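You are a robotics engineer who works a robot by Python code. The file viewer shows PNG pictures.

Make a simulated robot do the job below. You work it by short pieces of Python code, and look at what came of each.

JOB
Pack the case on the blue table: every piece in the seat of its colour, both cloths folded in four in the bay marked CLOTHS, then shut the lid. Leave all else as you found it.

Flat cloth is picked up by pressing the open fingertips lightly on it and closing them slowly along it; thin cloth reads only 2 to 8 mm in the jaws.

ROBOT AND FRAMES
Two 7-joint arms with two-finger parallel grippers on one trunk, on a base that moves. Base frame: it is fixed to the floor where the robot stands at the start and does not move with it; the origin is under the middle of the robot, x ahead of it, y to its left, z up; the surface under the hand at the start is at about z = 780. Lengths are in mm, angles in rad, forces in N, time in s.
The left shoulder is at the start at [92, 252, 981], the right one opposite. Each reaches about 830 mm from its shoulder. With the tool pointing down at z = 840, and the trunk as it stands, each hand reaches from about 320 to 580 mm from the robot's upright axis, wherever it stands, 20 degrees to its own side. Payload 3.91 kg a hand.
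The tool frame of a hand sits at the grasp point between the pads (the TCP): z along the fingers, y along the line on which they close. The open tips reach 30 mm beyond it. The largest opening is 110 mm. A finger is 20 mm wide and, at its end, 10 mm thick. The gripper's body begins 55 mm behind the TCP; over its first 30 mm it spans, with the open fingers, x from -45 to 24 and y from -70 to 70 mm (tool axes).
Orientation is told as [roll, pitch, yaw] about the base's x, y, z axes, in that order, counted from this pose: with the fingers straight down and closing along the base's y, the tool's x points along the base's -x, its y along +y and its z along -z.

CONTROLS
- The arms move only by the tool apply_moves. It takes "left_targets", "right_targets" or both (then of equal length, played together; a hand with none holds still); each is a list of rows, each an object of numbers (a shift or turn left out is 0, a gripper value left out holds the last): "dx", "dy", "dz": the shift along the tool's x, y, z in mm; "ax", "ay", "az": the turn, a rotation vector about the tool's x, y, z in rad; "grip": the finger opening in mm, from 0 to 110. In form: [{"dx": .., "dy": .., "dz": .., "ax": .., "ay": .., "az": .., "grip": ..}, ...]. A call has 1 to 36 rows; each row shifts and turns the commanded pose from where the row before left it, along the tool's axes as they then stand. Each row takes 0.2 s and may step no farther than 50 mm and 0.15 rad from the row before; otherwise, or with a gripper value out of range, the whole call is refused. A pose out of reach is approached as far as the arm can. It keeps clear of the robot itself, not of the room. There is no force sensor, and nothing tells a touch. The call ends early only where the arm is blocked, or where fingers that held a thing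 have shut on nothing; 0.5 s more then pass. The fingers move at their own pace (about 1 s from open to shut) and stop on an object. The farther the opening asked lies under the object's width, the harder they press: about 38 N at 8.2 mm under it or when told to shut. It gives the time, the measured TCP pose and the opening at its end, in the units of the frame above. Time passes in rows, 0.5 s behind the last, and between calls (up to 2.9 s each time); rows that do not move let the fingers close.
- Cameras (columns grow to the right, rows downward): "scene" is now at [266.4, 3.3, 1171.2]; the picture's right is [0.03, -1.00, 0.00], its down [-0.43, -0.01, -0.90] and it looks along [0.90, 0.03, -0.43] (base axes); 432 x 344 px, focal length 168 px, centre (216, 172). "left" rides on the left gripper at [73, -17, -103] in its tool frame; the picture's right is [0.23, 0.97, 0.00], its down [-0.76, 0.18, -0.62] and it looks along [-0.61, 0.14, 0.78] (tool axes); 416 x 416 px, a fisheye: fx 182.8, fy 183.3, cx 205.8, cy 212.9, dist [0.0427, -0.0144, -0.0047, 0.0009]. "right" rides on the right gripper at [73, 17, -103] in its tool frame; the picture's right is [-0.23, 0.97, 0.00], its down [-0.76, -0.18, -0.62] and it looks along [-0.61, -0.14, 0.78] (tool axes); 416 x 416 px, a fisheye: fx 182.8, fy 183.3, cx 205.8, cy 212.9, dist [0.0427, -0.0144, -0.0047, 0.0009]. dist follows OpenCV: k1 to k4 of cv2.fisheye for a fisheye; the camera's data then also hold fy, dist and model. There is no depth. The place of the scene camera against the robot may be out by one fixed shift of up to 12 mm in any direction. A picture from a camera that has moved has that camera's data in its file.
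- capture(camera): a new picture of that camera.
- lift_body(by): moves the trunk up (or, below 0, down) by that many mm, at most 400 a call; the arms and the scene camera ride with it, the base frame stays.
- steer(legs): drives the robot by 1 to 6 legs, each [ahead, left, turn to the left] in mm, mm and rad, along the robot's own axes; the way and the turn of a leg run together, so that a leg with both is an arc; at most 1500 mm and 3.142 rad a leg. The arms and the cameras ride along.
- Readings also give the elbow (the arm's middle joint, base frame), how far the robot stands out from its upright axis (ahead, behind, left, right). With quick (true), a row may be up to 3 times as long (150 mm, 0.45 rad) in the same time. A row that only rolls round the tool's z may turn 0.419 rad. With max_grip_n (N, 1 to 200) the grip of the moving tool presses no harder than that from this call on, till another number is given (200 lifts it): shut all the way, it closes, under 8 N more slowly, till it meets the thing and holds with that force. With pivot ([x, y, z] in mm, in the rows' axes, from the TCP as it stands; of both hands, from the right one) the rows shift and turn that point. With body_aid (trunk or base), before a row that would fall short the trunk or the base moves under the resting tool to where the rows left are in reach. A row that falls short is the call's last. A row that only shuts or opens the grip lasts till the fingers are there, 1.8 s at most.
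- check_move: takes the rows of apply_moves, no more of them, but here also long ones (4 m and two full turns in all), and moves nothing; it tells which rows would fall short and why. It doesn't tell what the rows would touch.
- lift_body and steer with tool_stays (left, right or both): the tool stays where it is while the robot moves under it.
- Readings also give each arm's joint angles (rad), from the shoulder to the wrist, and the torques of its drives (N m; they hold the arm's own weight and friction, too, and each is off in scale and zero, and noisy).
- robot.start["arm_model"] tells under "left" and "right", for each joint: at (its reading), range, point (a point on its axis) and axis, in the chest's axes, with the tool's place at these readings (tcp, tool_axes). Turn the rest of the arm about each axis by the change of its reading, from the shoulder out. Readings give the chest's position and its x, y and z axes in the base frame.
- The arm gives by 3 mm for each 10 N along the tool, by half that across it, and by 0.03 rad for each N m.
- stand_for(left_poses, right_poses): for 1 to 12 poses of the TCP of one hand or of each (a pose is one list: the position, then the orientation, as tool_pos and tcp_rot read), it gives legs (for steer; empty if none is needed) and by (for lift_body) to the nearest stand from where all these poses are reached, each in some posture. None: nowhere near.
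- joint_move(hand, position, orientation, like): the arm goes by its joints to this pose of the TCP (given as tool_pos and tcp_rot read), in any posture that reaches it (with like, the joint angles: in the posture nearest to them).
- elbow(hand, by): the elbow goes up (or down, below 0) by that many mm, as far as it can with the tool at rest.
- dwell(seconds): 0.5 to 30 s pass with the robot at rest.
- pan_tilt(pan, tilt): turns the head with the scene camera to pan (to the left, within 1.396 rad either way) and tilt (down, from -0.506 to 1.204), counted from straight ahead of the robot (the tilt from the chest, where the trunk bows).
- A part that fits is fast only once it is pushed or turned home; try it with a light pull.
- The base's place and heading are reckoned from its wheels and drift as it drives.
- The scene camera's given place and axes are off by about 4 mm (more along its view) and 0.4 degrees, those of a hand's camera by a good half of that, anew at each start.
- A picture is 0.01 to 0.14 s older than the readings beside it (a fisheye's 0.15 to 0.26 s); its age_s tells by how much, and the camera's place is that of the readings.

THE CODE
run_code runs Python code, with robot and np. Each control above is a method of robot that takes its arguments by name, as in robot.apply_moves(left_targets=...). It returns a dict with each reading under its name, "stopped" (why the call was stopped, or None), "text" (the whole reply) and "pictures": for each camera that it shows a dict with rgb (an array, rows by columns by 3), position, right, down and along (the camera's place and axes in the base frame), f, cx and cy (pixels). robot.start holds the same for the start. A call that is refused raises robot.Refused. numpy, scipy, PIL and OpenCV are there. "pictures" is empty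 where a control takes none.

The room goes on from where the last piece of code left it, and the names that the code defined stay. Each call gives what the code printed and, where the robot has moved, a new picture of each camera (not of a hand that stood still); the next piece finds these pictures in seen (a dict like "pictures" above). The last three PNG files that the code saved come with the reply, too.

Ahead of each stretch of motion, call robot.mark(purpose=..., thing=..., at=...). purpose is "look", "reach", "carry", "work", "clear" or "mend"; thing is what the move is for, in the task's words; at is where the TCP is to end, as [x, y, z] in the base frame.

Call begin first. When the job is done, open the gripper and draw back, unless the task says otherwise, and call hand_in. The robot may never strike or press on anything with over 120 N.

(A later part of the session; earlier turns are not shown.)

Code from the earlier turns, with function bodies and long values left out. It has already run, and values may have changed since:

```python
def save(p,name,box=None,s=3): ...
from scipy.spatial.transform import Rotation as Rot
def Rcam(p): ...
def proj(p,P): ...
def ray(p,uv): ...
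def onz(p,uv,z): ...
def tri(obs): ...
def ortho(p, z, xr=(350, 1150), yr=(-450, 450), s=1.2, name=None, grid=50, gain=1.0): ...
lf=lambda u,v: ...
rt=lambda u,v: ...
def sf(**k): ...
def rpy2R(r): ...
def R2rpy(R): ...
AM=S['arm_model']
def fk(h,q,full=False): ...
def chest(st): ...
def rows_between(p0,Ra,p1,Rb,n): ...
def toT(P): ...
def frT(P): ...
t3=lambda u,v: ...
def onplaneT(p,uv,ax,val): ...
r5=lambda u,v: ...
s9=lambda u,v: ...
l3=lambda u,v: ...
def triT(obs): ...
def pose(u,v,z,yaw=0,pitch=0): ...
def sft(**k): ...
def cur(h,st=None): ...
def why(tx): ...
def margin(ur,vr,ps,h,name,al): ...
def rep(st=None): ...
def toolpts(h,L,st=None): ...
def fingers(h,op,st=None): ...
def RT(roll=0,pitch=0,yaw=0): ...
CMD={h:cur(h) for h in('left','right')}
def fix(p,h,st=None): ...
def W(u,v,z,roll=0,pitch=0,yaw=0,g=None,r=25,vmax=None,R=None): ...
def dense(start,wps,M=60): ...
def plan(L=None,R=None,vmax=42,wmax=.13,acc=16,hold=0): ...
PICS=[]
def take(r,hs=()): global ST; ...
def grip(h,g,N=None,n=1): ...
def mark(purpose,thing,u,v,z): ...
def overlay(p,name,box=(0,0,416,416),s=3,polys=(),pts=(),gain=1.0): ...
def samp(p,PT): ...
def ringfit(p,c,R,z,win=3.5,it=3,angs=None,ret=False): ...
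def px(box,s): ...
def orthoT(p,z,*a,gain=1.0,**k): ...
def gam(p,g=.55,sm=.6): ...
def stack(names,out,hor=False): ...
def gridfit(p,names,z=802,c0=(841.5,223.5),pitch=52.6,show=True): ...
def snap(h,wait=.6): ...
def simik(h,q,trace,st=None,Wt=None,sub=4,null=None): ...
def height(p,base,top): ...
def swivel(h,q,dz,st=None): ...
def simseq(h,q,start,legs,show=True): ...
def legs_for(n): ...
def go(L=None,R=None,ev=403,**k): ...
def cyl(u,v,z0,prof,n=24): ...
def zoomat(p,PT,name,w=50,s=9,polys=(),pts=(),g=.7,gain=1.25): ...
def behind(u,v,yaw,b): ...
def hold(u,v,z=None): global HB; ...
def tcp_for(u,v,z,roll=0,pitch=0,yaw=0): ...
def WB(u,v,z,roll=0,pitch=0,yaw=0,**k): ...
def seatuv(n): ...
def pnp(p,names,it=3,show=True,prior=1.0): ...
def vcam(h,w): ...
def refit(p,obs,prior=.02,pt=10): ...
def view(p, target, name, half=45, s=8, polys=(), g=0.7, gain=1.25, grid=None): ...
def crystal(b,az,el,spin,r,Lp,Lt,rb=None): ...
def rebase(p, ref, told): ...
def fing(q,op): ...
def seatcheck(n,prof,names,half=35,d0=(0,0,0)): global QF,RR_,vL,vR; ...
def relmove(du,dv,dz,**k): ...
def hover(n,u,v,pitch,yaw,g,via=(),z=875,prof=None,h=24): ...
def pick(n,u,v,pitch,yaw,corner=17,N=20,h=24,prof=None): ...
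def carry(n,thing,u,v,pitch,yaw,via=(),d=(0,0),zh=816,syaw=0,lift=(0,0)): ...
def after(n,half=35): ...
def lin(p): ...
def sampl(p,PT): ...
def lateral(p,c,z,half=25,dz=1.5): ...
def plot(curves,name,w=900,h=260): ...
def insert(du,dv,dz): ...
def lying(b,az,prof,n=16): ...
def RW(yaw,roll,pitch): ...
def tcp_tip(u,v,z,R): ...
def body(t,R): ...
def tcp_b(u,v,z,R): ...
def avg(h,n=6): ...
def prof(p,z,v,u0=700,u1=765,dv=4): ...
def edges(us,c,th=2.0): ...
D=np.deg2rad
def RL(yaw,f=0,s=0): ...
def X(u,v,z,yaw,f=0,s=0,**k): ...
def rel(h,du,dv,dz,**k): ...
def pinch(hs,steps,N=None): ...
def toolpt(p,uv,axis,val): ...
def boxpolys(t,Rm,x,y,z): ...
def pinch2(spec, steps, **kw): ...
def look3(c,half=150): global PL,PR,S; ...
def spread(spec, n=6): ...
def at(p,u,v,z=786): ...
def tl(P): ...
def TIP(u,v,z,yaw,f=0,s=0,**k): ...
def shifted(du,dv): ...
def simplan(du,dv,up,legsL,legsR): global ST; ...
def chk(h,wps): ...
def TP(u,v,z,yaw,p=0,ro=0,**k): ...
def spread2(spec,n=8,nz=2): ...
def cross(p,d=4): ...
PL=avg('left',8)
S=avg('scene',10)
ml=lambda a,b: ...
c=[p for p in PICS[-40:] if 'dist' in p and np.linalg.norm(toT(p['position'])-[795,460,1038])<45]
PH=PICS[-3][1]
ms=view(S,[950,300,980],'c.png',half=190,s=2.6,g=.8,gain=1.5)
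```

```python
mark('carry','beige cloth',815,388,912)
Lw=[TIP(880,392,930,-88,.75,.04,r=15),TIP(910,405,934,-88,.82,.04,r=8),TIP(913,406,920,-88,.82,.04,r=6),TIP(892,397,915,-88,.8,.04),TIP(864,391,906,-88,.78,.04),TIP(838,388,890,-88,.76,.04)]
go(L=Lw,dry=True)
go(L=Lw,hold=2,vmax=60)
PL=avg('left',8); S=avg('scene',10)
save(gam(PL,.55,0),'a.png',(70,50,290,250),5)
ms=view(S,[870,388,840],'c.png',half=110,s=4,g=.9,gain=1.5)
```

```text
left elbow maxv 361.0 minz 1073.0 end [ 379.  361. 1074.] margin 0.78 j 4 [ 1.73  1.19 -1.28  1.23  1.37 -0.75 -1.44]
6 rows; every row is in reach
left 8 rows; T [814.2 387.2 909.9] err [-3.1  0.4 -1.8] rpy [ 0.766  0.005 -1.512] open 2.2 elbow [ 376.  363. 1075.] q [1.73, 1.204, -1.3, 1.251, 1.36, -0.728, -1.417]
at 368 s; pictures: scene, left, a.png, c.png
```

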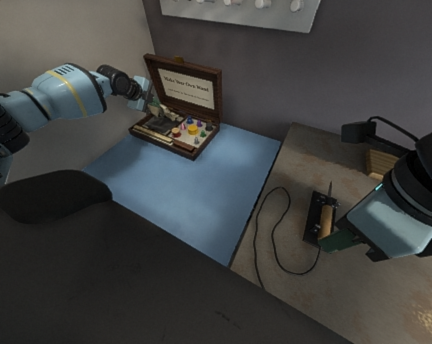

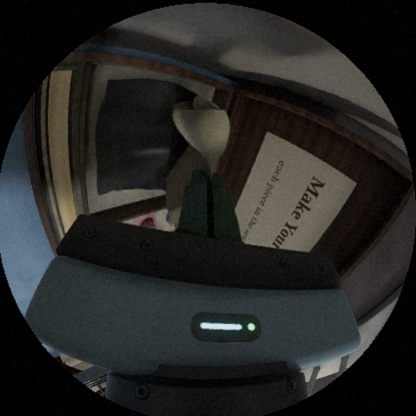

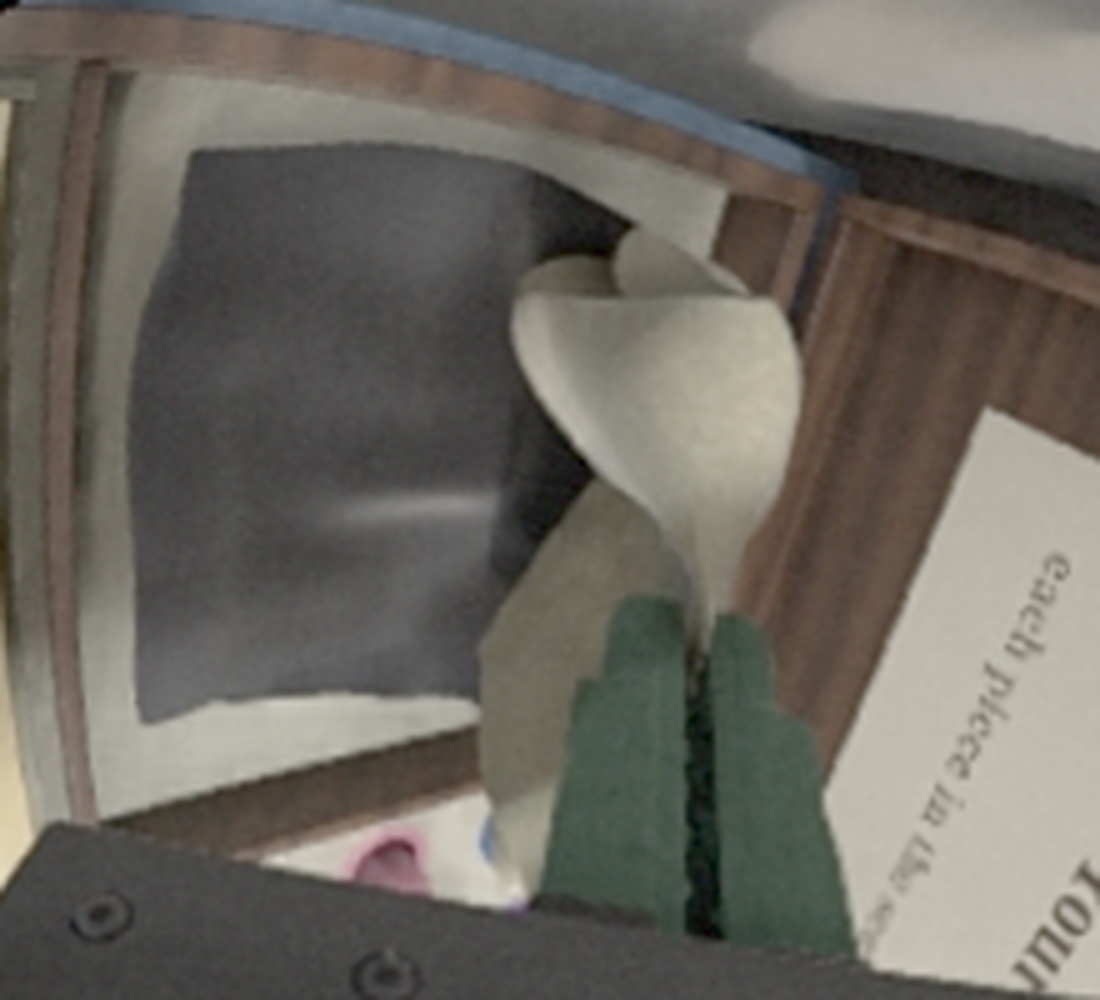

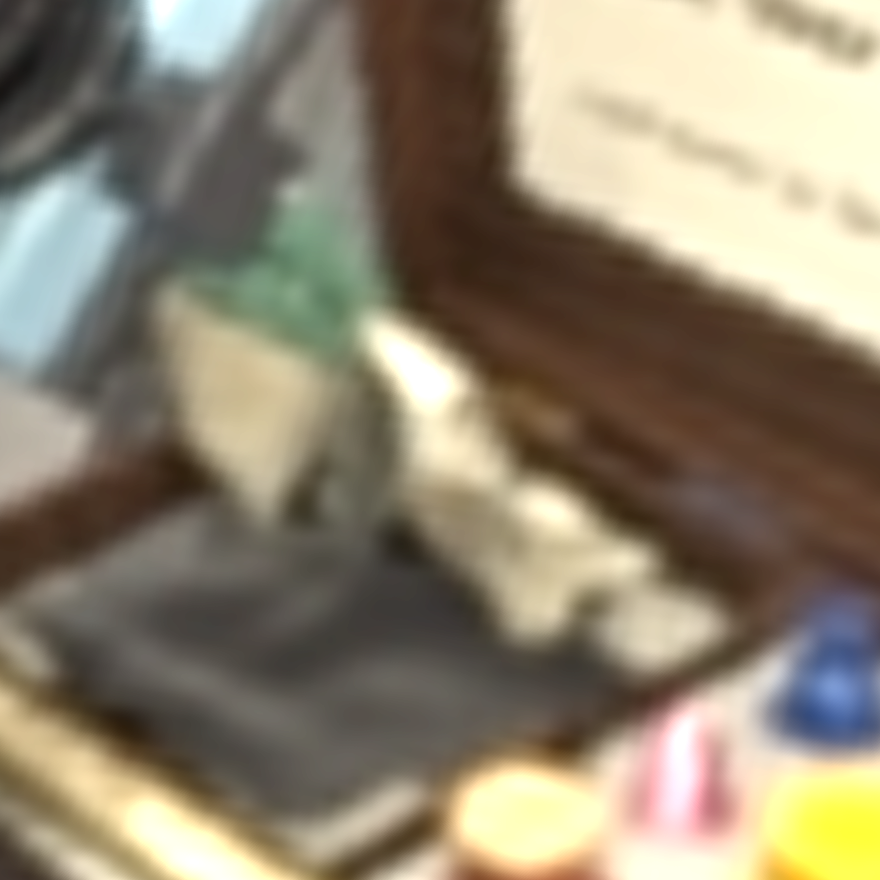

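```python
ml=lambda a,b:(70+a/5,50+b/5)
print('FL',triT([(PL,ml(560,258)),(S,ms(270,525))]))
for z in (800,810,820): print(z,[toT(onz(S,ms(*q),z)).round()[:2] for q in [(270,525),(540,642),(655,555),(600,590)]],[toT(onz(PL,ml(*q),z)).round()[:2] for q in [(560,258),(635,228),(520,290)]])
ms=view(S,[865,380,830],'c.png',half=80,s=6,g=1.1,gain=1.7,polys=[np.array([frT(p) for p in [(758,307,809),(915,307,809),(915,465,817),(758,465,817)]])])
```

```text
FL (array([862.2, 442.3, 796.7]), [[-2.3, -0.9], [0.3, -0.5]])
800 [array([855., 437.]), array([867., 349.]), array([917., 357.]), array([895., 355.])] [array([863., 442.]), array([883., 453.]), array([854., 433.])]
810 [array([844., 424.]), array([856., 338.]), array([905., 346.]), array([883., 344.])] [array([855., 443.]), array([874., 453.]), array([847., 435.])]
820 [array([834., 412.]), array([845., 327.]), array([893., 335.]), array([872., 334.])] [array([847., 443.]), array([865., 453.]), array([839., 436.])]
at 368 s; pictures: c.png
```

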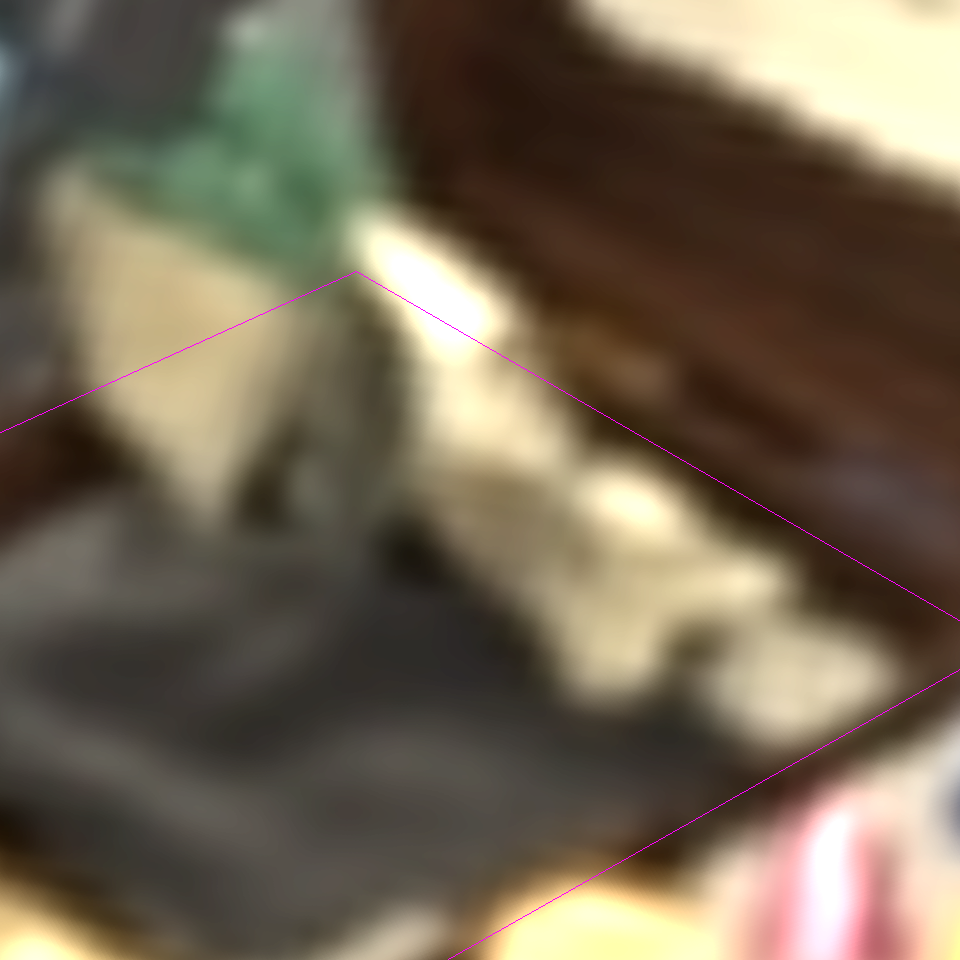

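```python
def TT(u,v,z,yaw,f,s,al,**k):
    A=Rot.from_rotvec((frT([1,0,0])-frT([0,0,0]))*al).as_matrix(); Rm=A@RL(yaw,f,s); t=toT(frT([u,v,z])-30*Rm[:,2]); return W(*t,R=Rm,**k)
Lw=[TT(852,390,926,-88,.78,.04,.05,r=15),TT(909,395,930,-88,.82,.04,.12,r=8),TT(913,395,915,-88,.82,.04,.12,r=6),TT(903,392,905,-88,.81,.04,.11,r=8),TT(882,389,892,-88,.79,.04,.08),TT(858,387,874,-88,.77,.04,.04),TT(836,387,857,-88,.76,.04,.02)]
go(L=Lw,dry=True)
mark('carry','beige cloth',815,386,879)
go(L=Lw,hold=2,vmax=60)
PL=avg('left',8); S=avg('scene',10)
save(gam(PL,.55,0),'a.png',(70,50,290,250),5)
ms=view(S,[865,380,830],'c.png',half=90,s=5,g=1.,gain=1.6,polys=[np.array([frT(p) for p in [(758,307,809),(915,307,809),(915,465,817),(758,465,817)]])])
```

```text
left elbow maxv 360.0 minz 1064.0 end [ 380.  359. 1064.] margin 0.9 j 4 [ 1.67  1.18 -1.31  1.23  1.33 -0.67 -1.41]
7 rows; every row is in reach
left 9 rows; T [812.1 385.4 877.3] err [-3.3  0.  -1.4] rpy [ 0.766  0.024 -1.515] open 2.2 elbow [ 377.  361. 1065.] q [1.669, 1.19, -1.314, 1.243, 1.319, -0.658, -1.391]
at 370 s; pictures: scene, left, a.png, c.png
```

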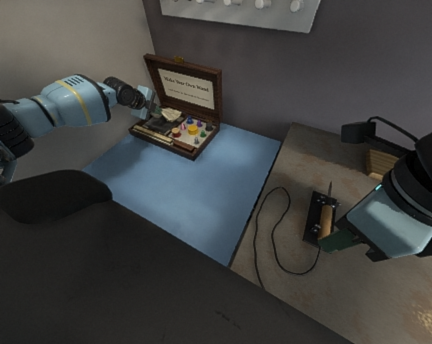

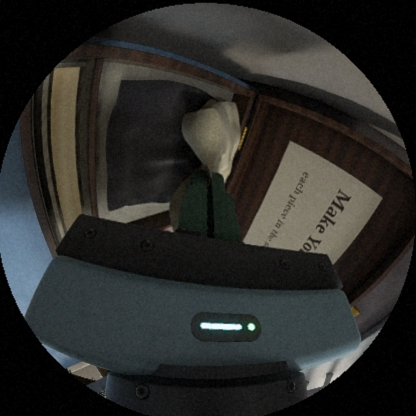

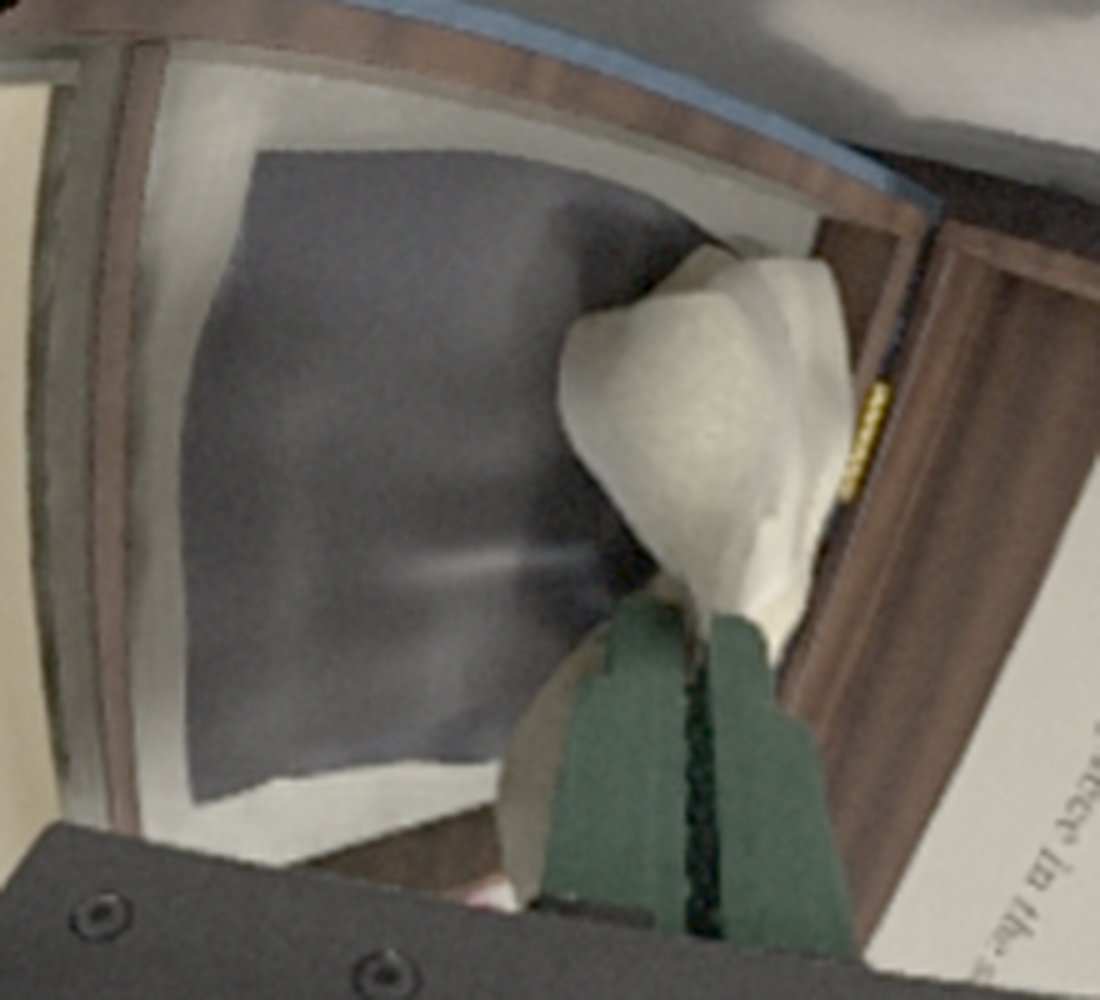

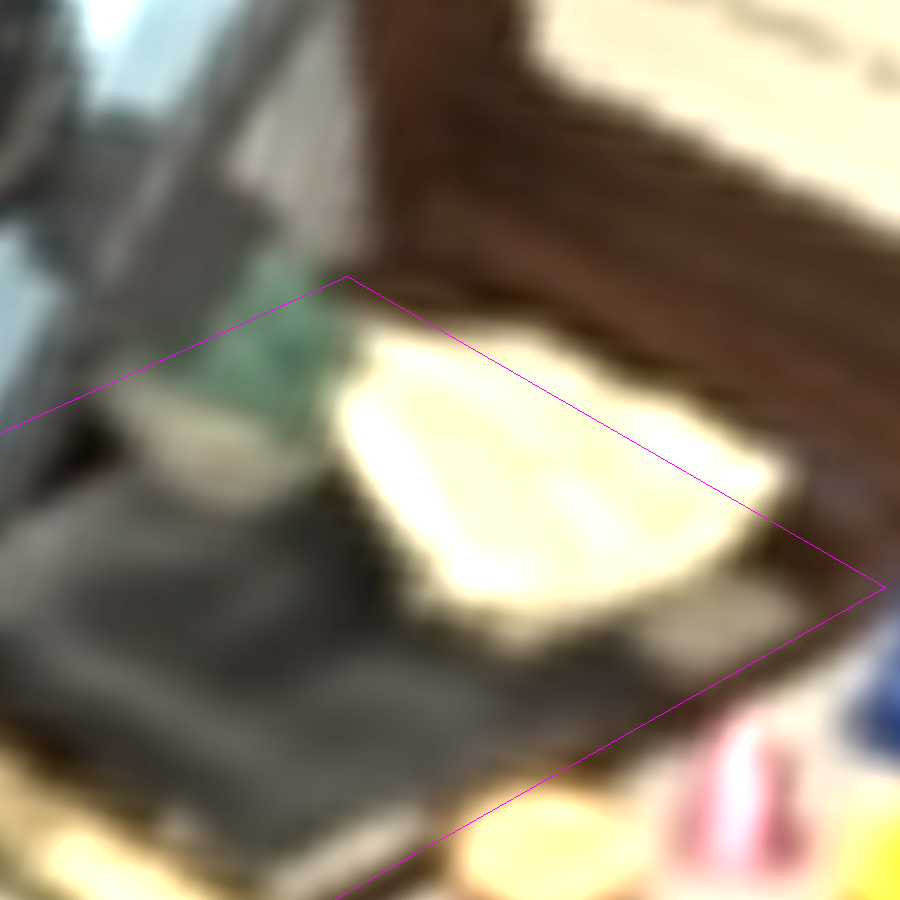

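```python
mark('carry','beige cloth',770,385,846)
go(L=[TIP(812,386,838,-88,.76,.04),TIP(791,386,825,-88,.76,.04)],hold=2,vmax=60)
PL=avg('left',8); S=avg('scene',10)
save(gam(PL,.6,0),'a.png',(90,50,310,250),5)
ms=view(S,[845,380,820],'c.png',half=100,s=4.5,g=1.3,gain=1.3,polys=[np.array([frT(p) for p in [(758,307,809),(915,307,809),(915,465,817),(758,465,817)]])])
orthoT(PL,810,(720,960),(270,500),4,'d.png',gain=1.6,grid=20)
```

```text
left 6 rows; T [766.8 385.2 845. ] err [-3.6  0.4 -1.7] rpy [ 0.764  0.005 -1.516] open 2.2 elbow [ 339.  376. 1067.] q [1.559, 1.307, -1.332, 1.401, 1.271, -0.552, -1.279]
at 371 s; pictures: scene, left, a.png, c.png, d.png
```

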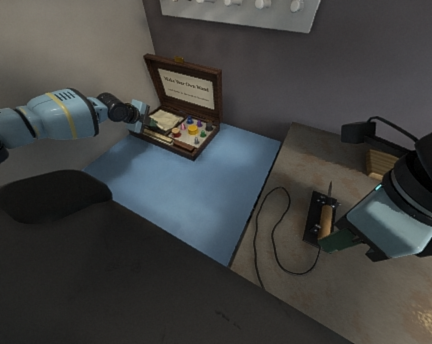

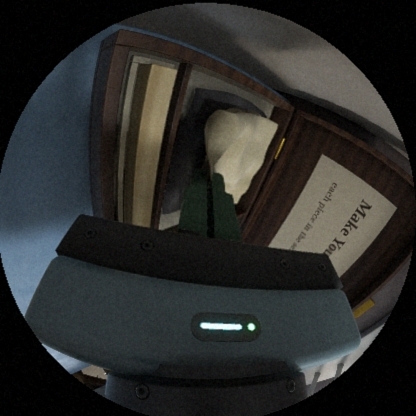

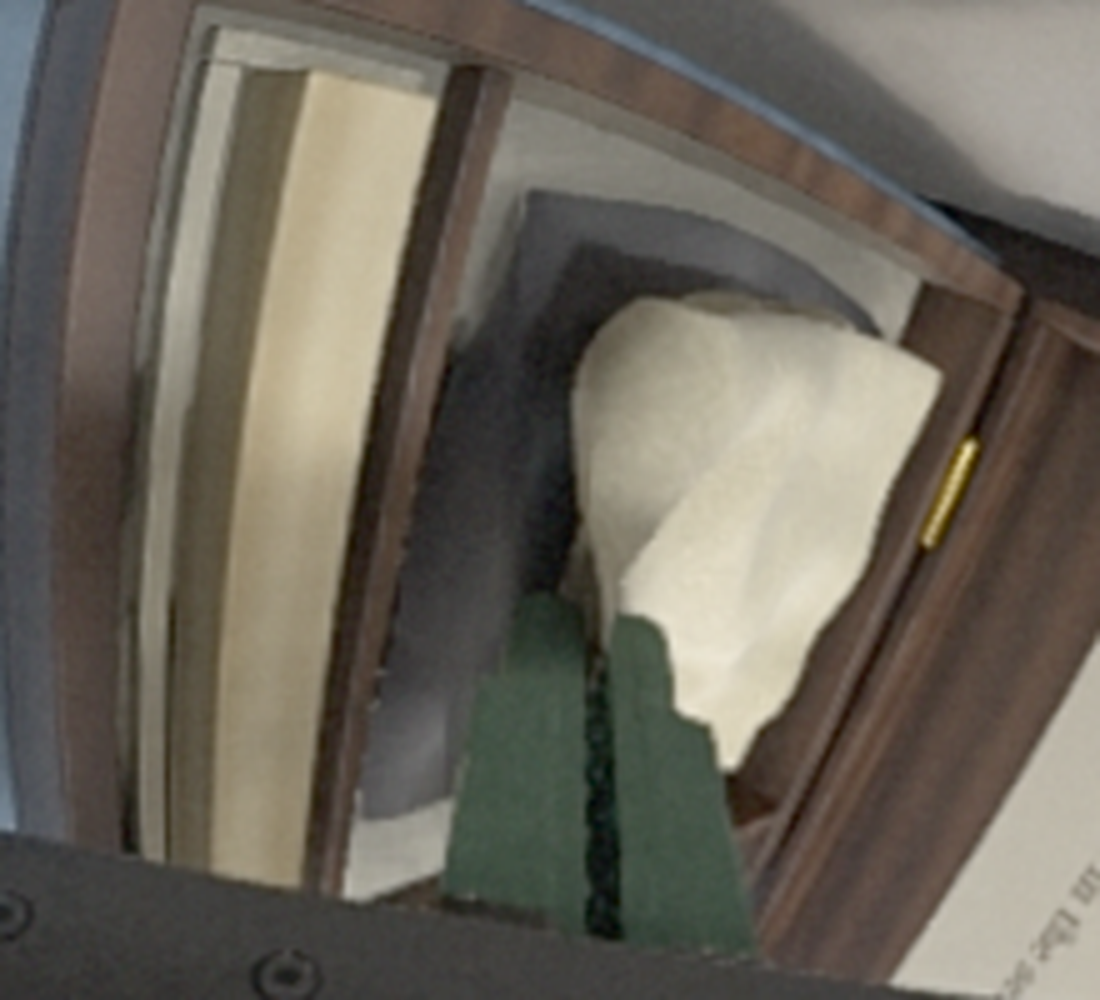

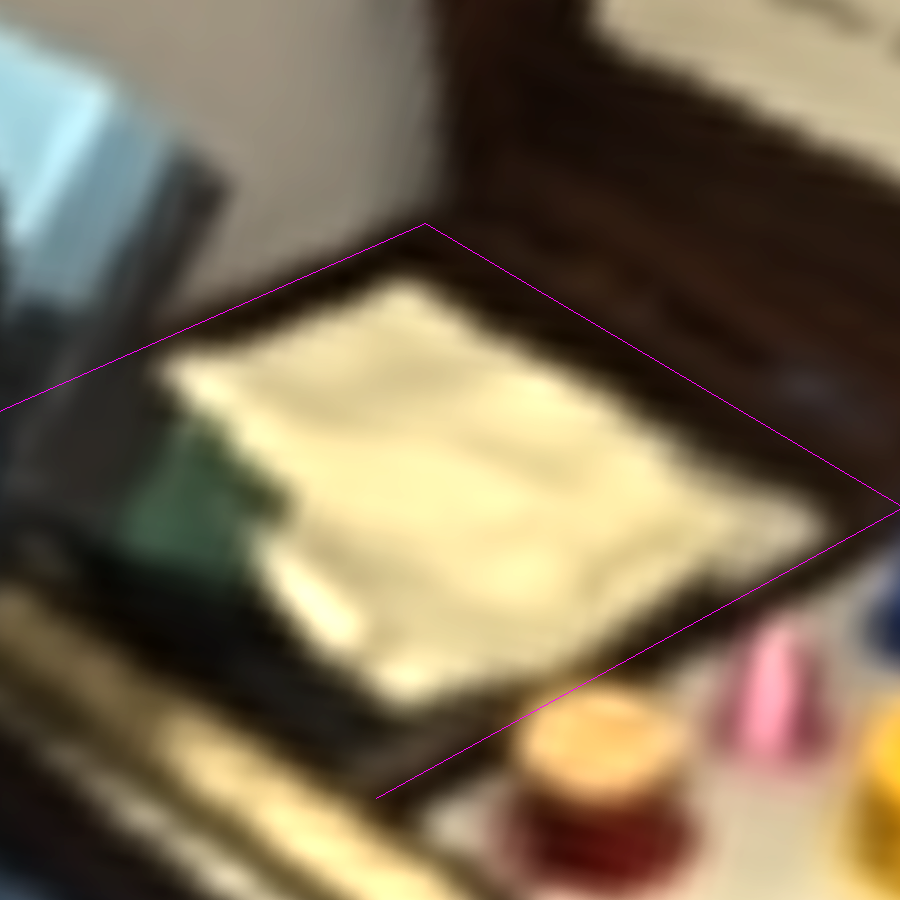

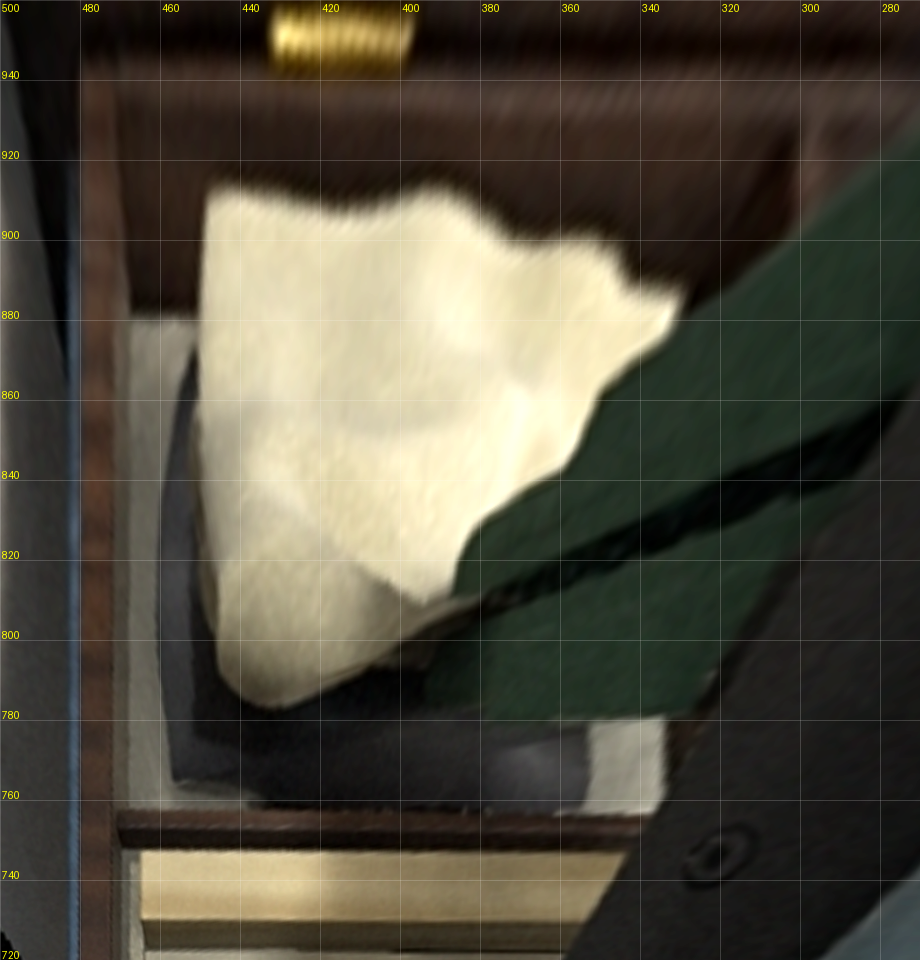

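```python
Rm=CMD['left'][1]; o=toT(frT([0,0,0])); yd=toT(frT([0,0,0])+Rm[:,1])-o; zd=toT(frT([0,0,0])+Rm[:,2])-o; print(yd,zd)
mark('clear','beige cloth',755,380,900)
spread({'left':(yd*17,2.6,40)},4)
go(L=[rel('left',*(-34*zd),r=10),TIP(768,378,900,-92,.78,.04)],hold=2,vmax=90)
PL=avg('left',8); S=avg('scene',10)
save(gam(PL,.6,0),'a.png',(0,0,416,416),2)
ms=view(S,[835,380,815],'c.png',half=100,s=4.5,g=1.3,gain=1.3,polys=[np.array([frT(p) for p in [(758,307,809),(915,307,809),(915,465,817),(758,465,817)]])])
orthoT(PL,812,(720,960),(270,500),4,'d.png',gain=1.4,grid=20)
```

```text
[0.723 0.035 0.69 ] [ 0.688  0.04  -0.724]
left open 40.3 err [-2.5 -0.1 -1.7] None t 372.5
left 6 rows; T [743.7 376.9 919.8] err [-3.3  0.1 -1.5] rpy [ 0.78   0.052 -1.564] open 40.3 elbow [ 304.  389. 1094.] q [1.625, 1.438, -1.257, 1.599, 1.264, -0.693, -1.293]
at 374 s; pictures: scene, left, a.png, c.png, d.png
```

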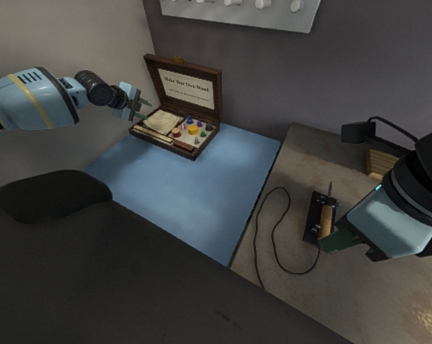

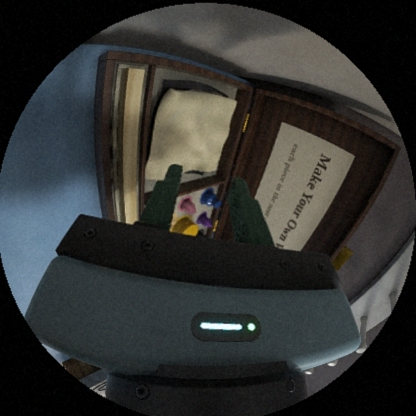

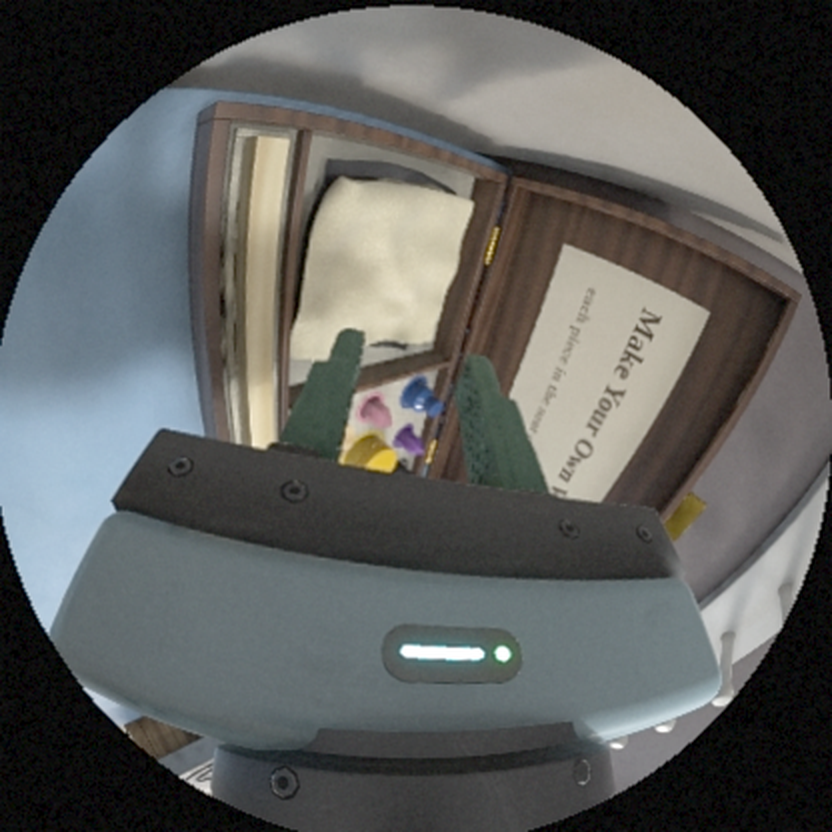

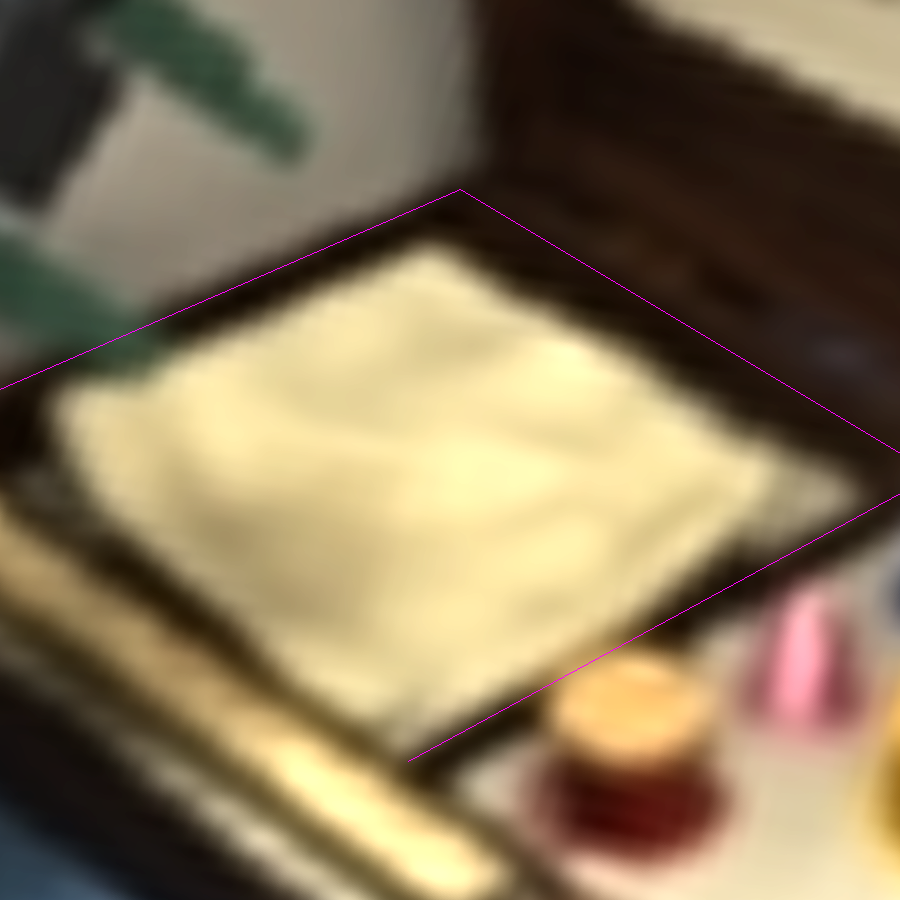

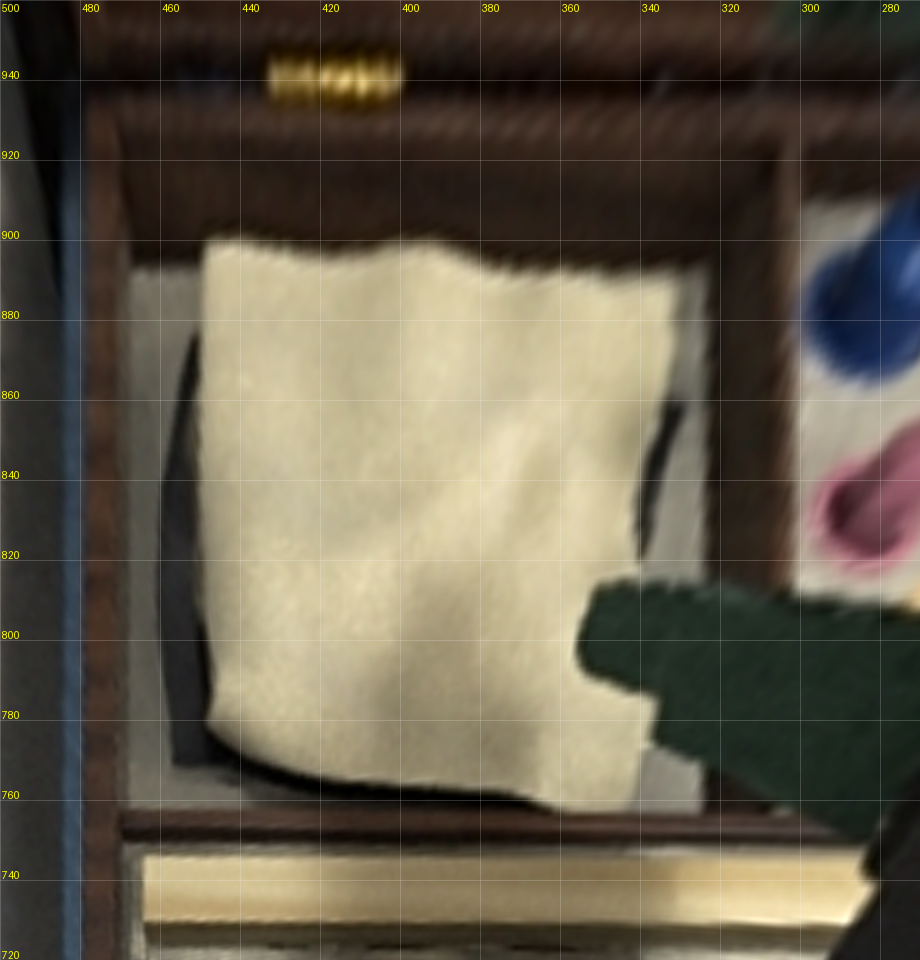

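```python
PL=avg('left',14); S=avg('scene',14)
save(gam(PL,.55,0),'a.png',(220,60,416,290),5)
ms=view(S,[930,300,930],'c.png',half=230,s=2.2,g=.8,gain=1.6)
mz=view(S,[840,350,808],'e.png',half=70,s=7,g=1.6,gain=1.4)
```

```text
at 374 s; pictures: a.png, c.png, e.png
```

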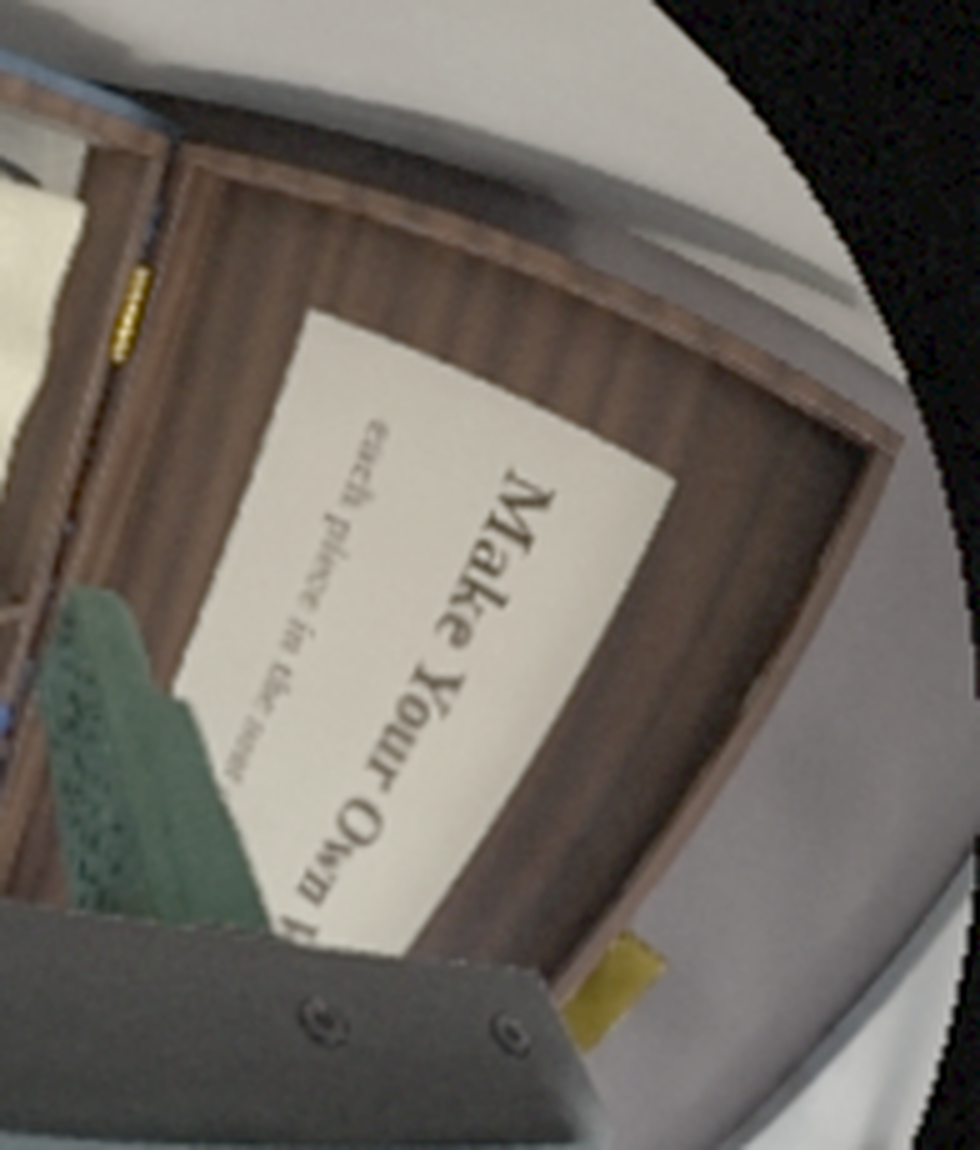

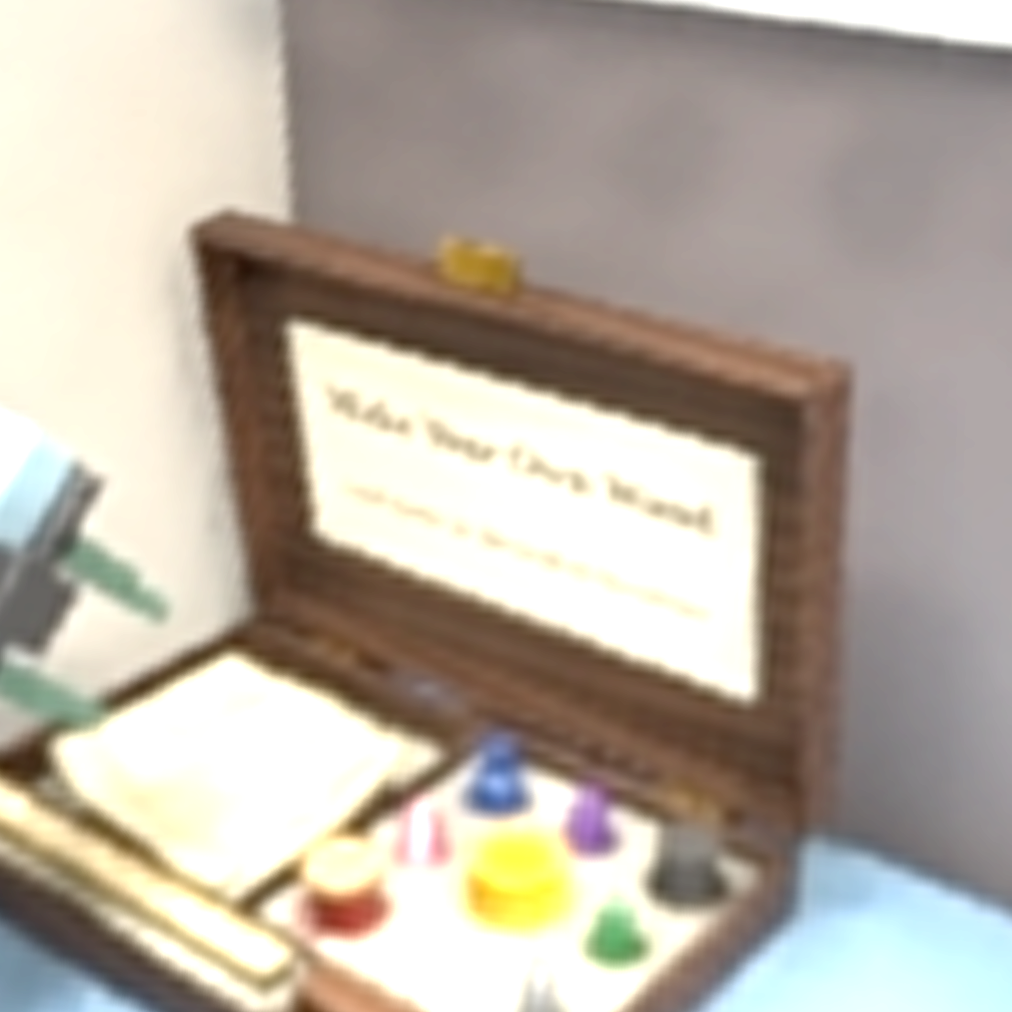

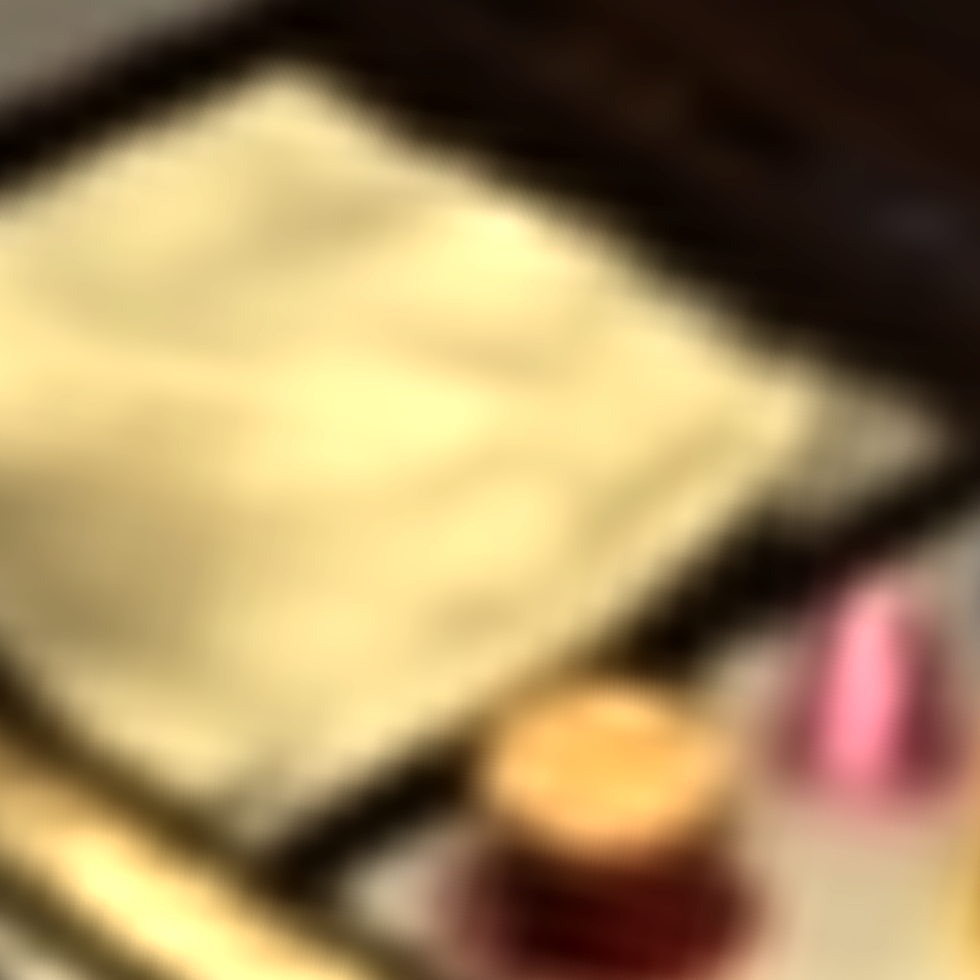

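```python
ml=lambda a,b:(220+a/5,60+b/5); mh=lambda a,b:(150+a/4,60+b/4)
print('tab top-left',triT([(PL,ml(665,966)),(S,ms(441,243))]))
print('tab top-right',triT([(PL,ml(585,1049)),(S,ms(517,268))]))
print('tab base-left',triT([(PL,ml(630,930)),(S,ms(440,272))]))
print('lid TL',triT([(PL,ml(903,439)),(PH,mh(956,331)),(S,ms(192,232))]))
print('card TL',triT([(PL,ml(677,484)),(PH,mh(634,405)),(S,ms(286,320))]))
print('card BL',triT([(PL,ml(310,309)),(S,ms(313,532))]))
print('hinge L',triT([(PL,ml(132,313)),(S,ms(335,648))]))
print('lid BL',triT([(PL,ml(184,143)),(PH,mh(168,72)),(S,ms(250,615))]))
for i,(h,p) in enumerate(PICS[-12:]): print(i-12,h,toT(p['position']).round())
ms2=view(S,[915,305,1040],'c.png',half=50,s=9,g=.9,gain=1.5)
save(gam(PL,.6,0),'a.png',(315,220,375,280),14)
```

```text
tab top-left (array([ 913.7,  324.3, 1056.7]), [[-2.6, -0.5], [-0.6, -1.2]])
tab top-right (array([ 915.4,  284.9, 1054.3]), [[-3.2, -0.7], [-0.7, -1.7]])
tab base-left (array([ 915.7,  326.3, 1042.4]), [[-2.2, -0.4], [-0.5, -1.0]])
lid TL (array([ 906.7,  475.6, 1036.7]), [[-3.1, -0.5], [-2.2, 1.1], [-1.2, -1.4]])
card TL (array([929.7, 436. , 991.6]), [[-1.9, -0.2], [1.1, 0.6], [-0.3, -0.4]])
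card BL (array([943.2, 437.1, 872.2]), [[-0.9, -0.1], [-0.0, -0.3]])
hinge L (array([935. , 416.6, 814.7]), [[-1.1, -0.2], [0.0, -0.4]])
lid BL (array([931.4, 475.5, 817.4]), [[-2.3, 0.4], [0.4, -0.6], [-0.0, -0.7]])
-12 right [ 566. -226. 1136.]
-11 right [ 566. -226. 1136.]
-10 left [ 683.  120. 1050.]
-9 left [ 780.  455. 1028.]
-8 left [ 780.  455. 1028.]
-7 left [763. 451. 975.]
-6 right [ 566. -226. 1136.]
-5 left [727. 454. 973.]
-4 left [725. 452. 942.]
-3 left [680. 453. 908.]
-2 left [659. 446. 985.]
-1 left [659. 446. 985.]
at 374 s; pictures: c.png, a.png
```

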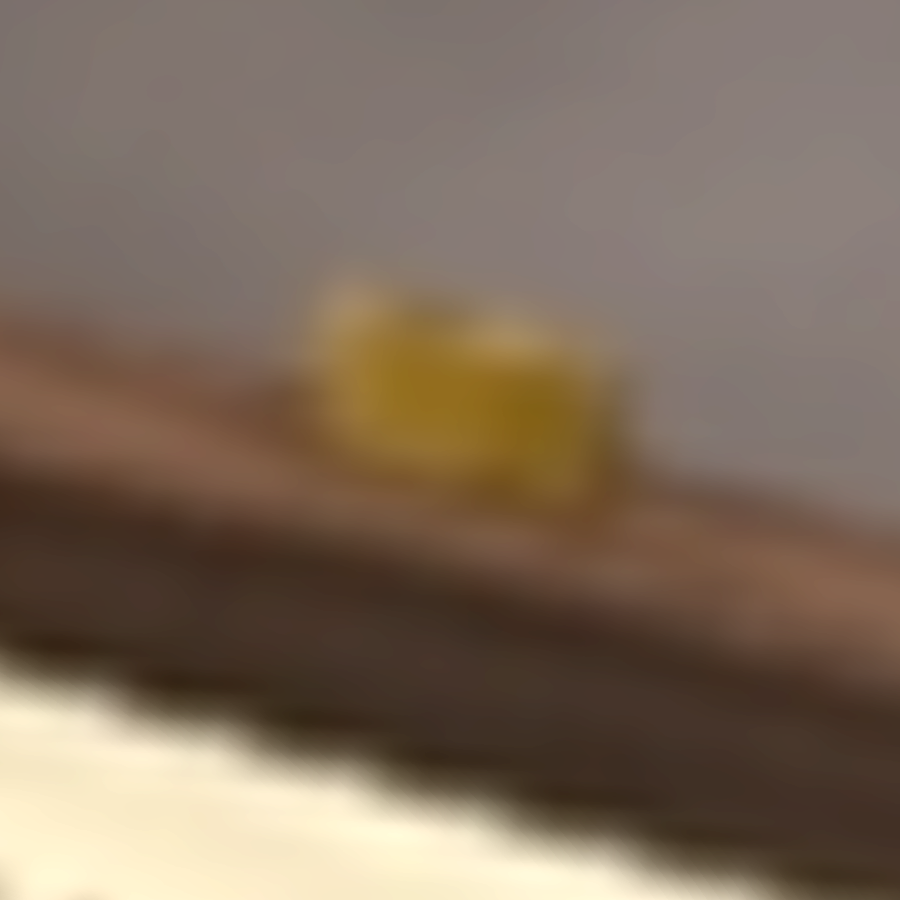

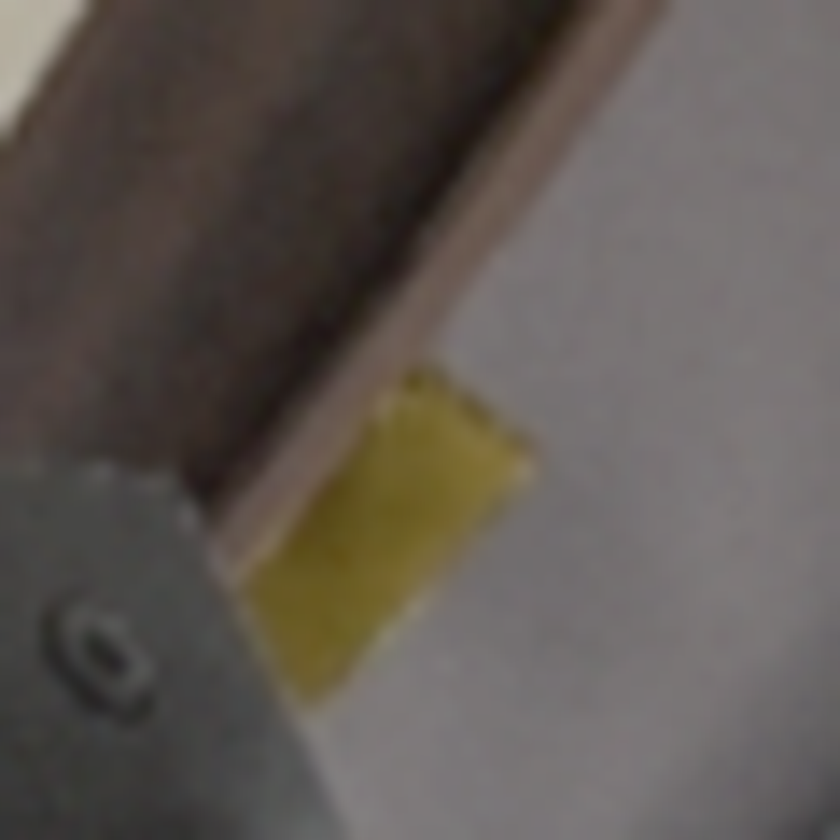

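```python
HG=np.array([931.,817.]); TH0=D(83.7); VT=305.
def LP(th,beta,rad=234.5,nor=12.3,d=6,back=0,v=None,off=(3,0,1.5),**k):
    r_=np.array([-np.cos(th),np.sin(th)]); n_=np.array([np.sin(th),np.cos(th)])
    P=HG+rad*r_+nor*n_+(d-back)*np.array([np.cos(beta),-np.sin(beta)])
    return TIP(P[0]+off[0],(VT if v is None else v)+off[1],P[1]+off[2],-180,np.pi/2-beta,0,**k)
app=[TIP(790,345,1010,-135,.82,.02,g=60),LP(TH0,D(40),back=50,g=72)]
arc=[LP(D(t),D(22+18*t/83.7)) for t in (83.7,75,65,55,45,35,25,15,7,0)]
go(L=app,dry=True); go(L=app+arc,dry=True)
print([toT(w['p']).round() for w in app+arc])
print(AM['left']['range'])
```

```text
left elbow maxv 388.0 minz 1094.0 end [ 428.  335. 1122.] margin 0.08 j 7 [ 2.04  1.04 -1.17  1.26  1.26 -1.06 -2.92]
14 rows; every row is in reach
left elbow maxv 397.0 minz 1092.0 end [ 268.  395. 1092.] margin 0.06 j 7 [ 1.44  1.54 -1.6   1.92 -0.63 -0.48 -0.99]
23 rows; every row is in reach
[array([ 768.,  344., 1030.]), array([ 864.,  305., 1100.]), array([ 902.,  305., 1068.]), array([ 866.,  305., 1063.]), array([ 827.,  305., 1050.]), array([ 790.,  305., 1031.]), array([ 756.,  305., 1006.]), array([728., 305., 975.]), array([705., 305., 940.]), array([689., 305., 901.]), array([681., 305., 869.]), array([677., 305., 840.])]
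[[-1.15192, 2.96706], [-0.40143, 2.56563], [-2.56563, 2.56563], [0.03491, 2.51327], [-2.86234, 2.86234], [-2.00713, 2.00713], [-3.00197, 3.00197]]
at 374 s; pictures: scene
```

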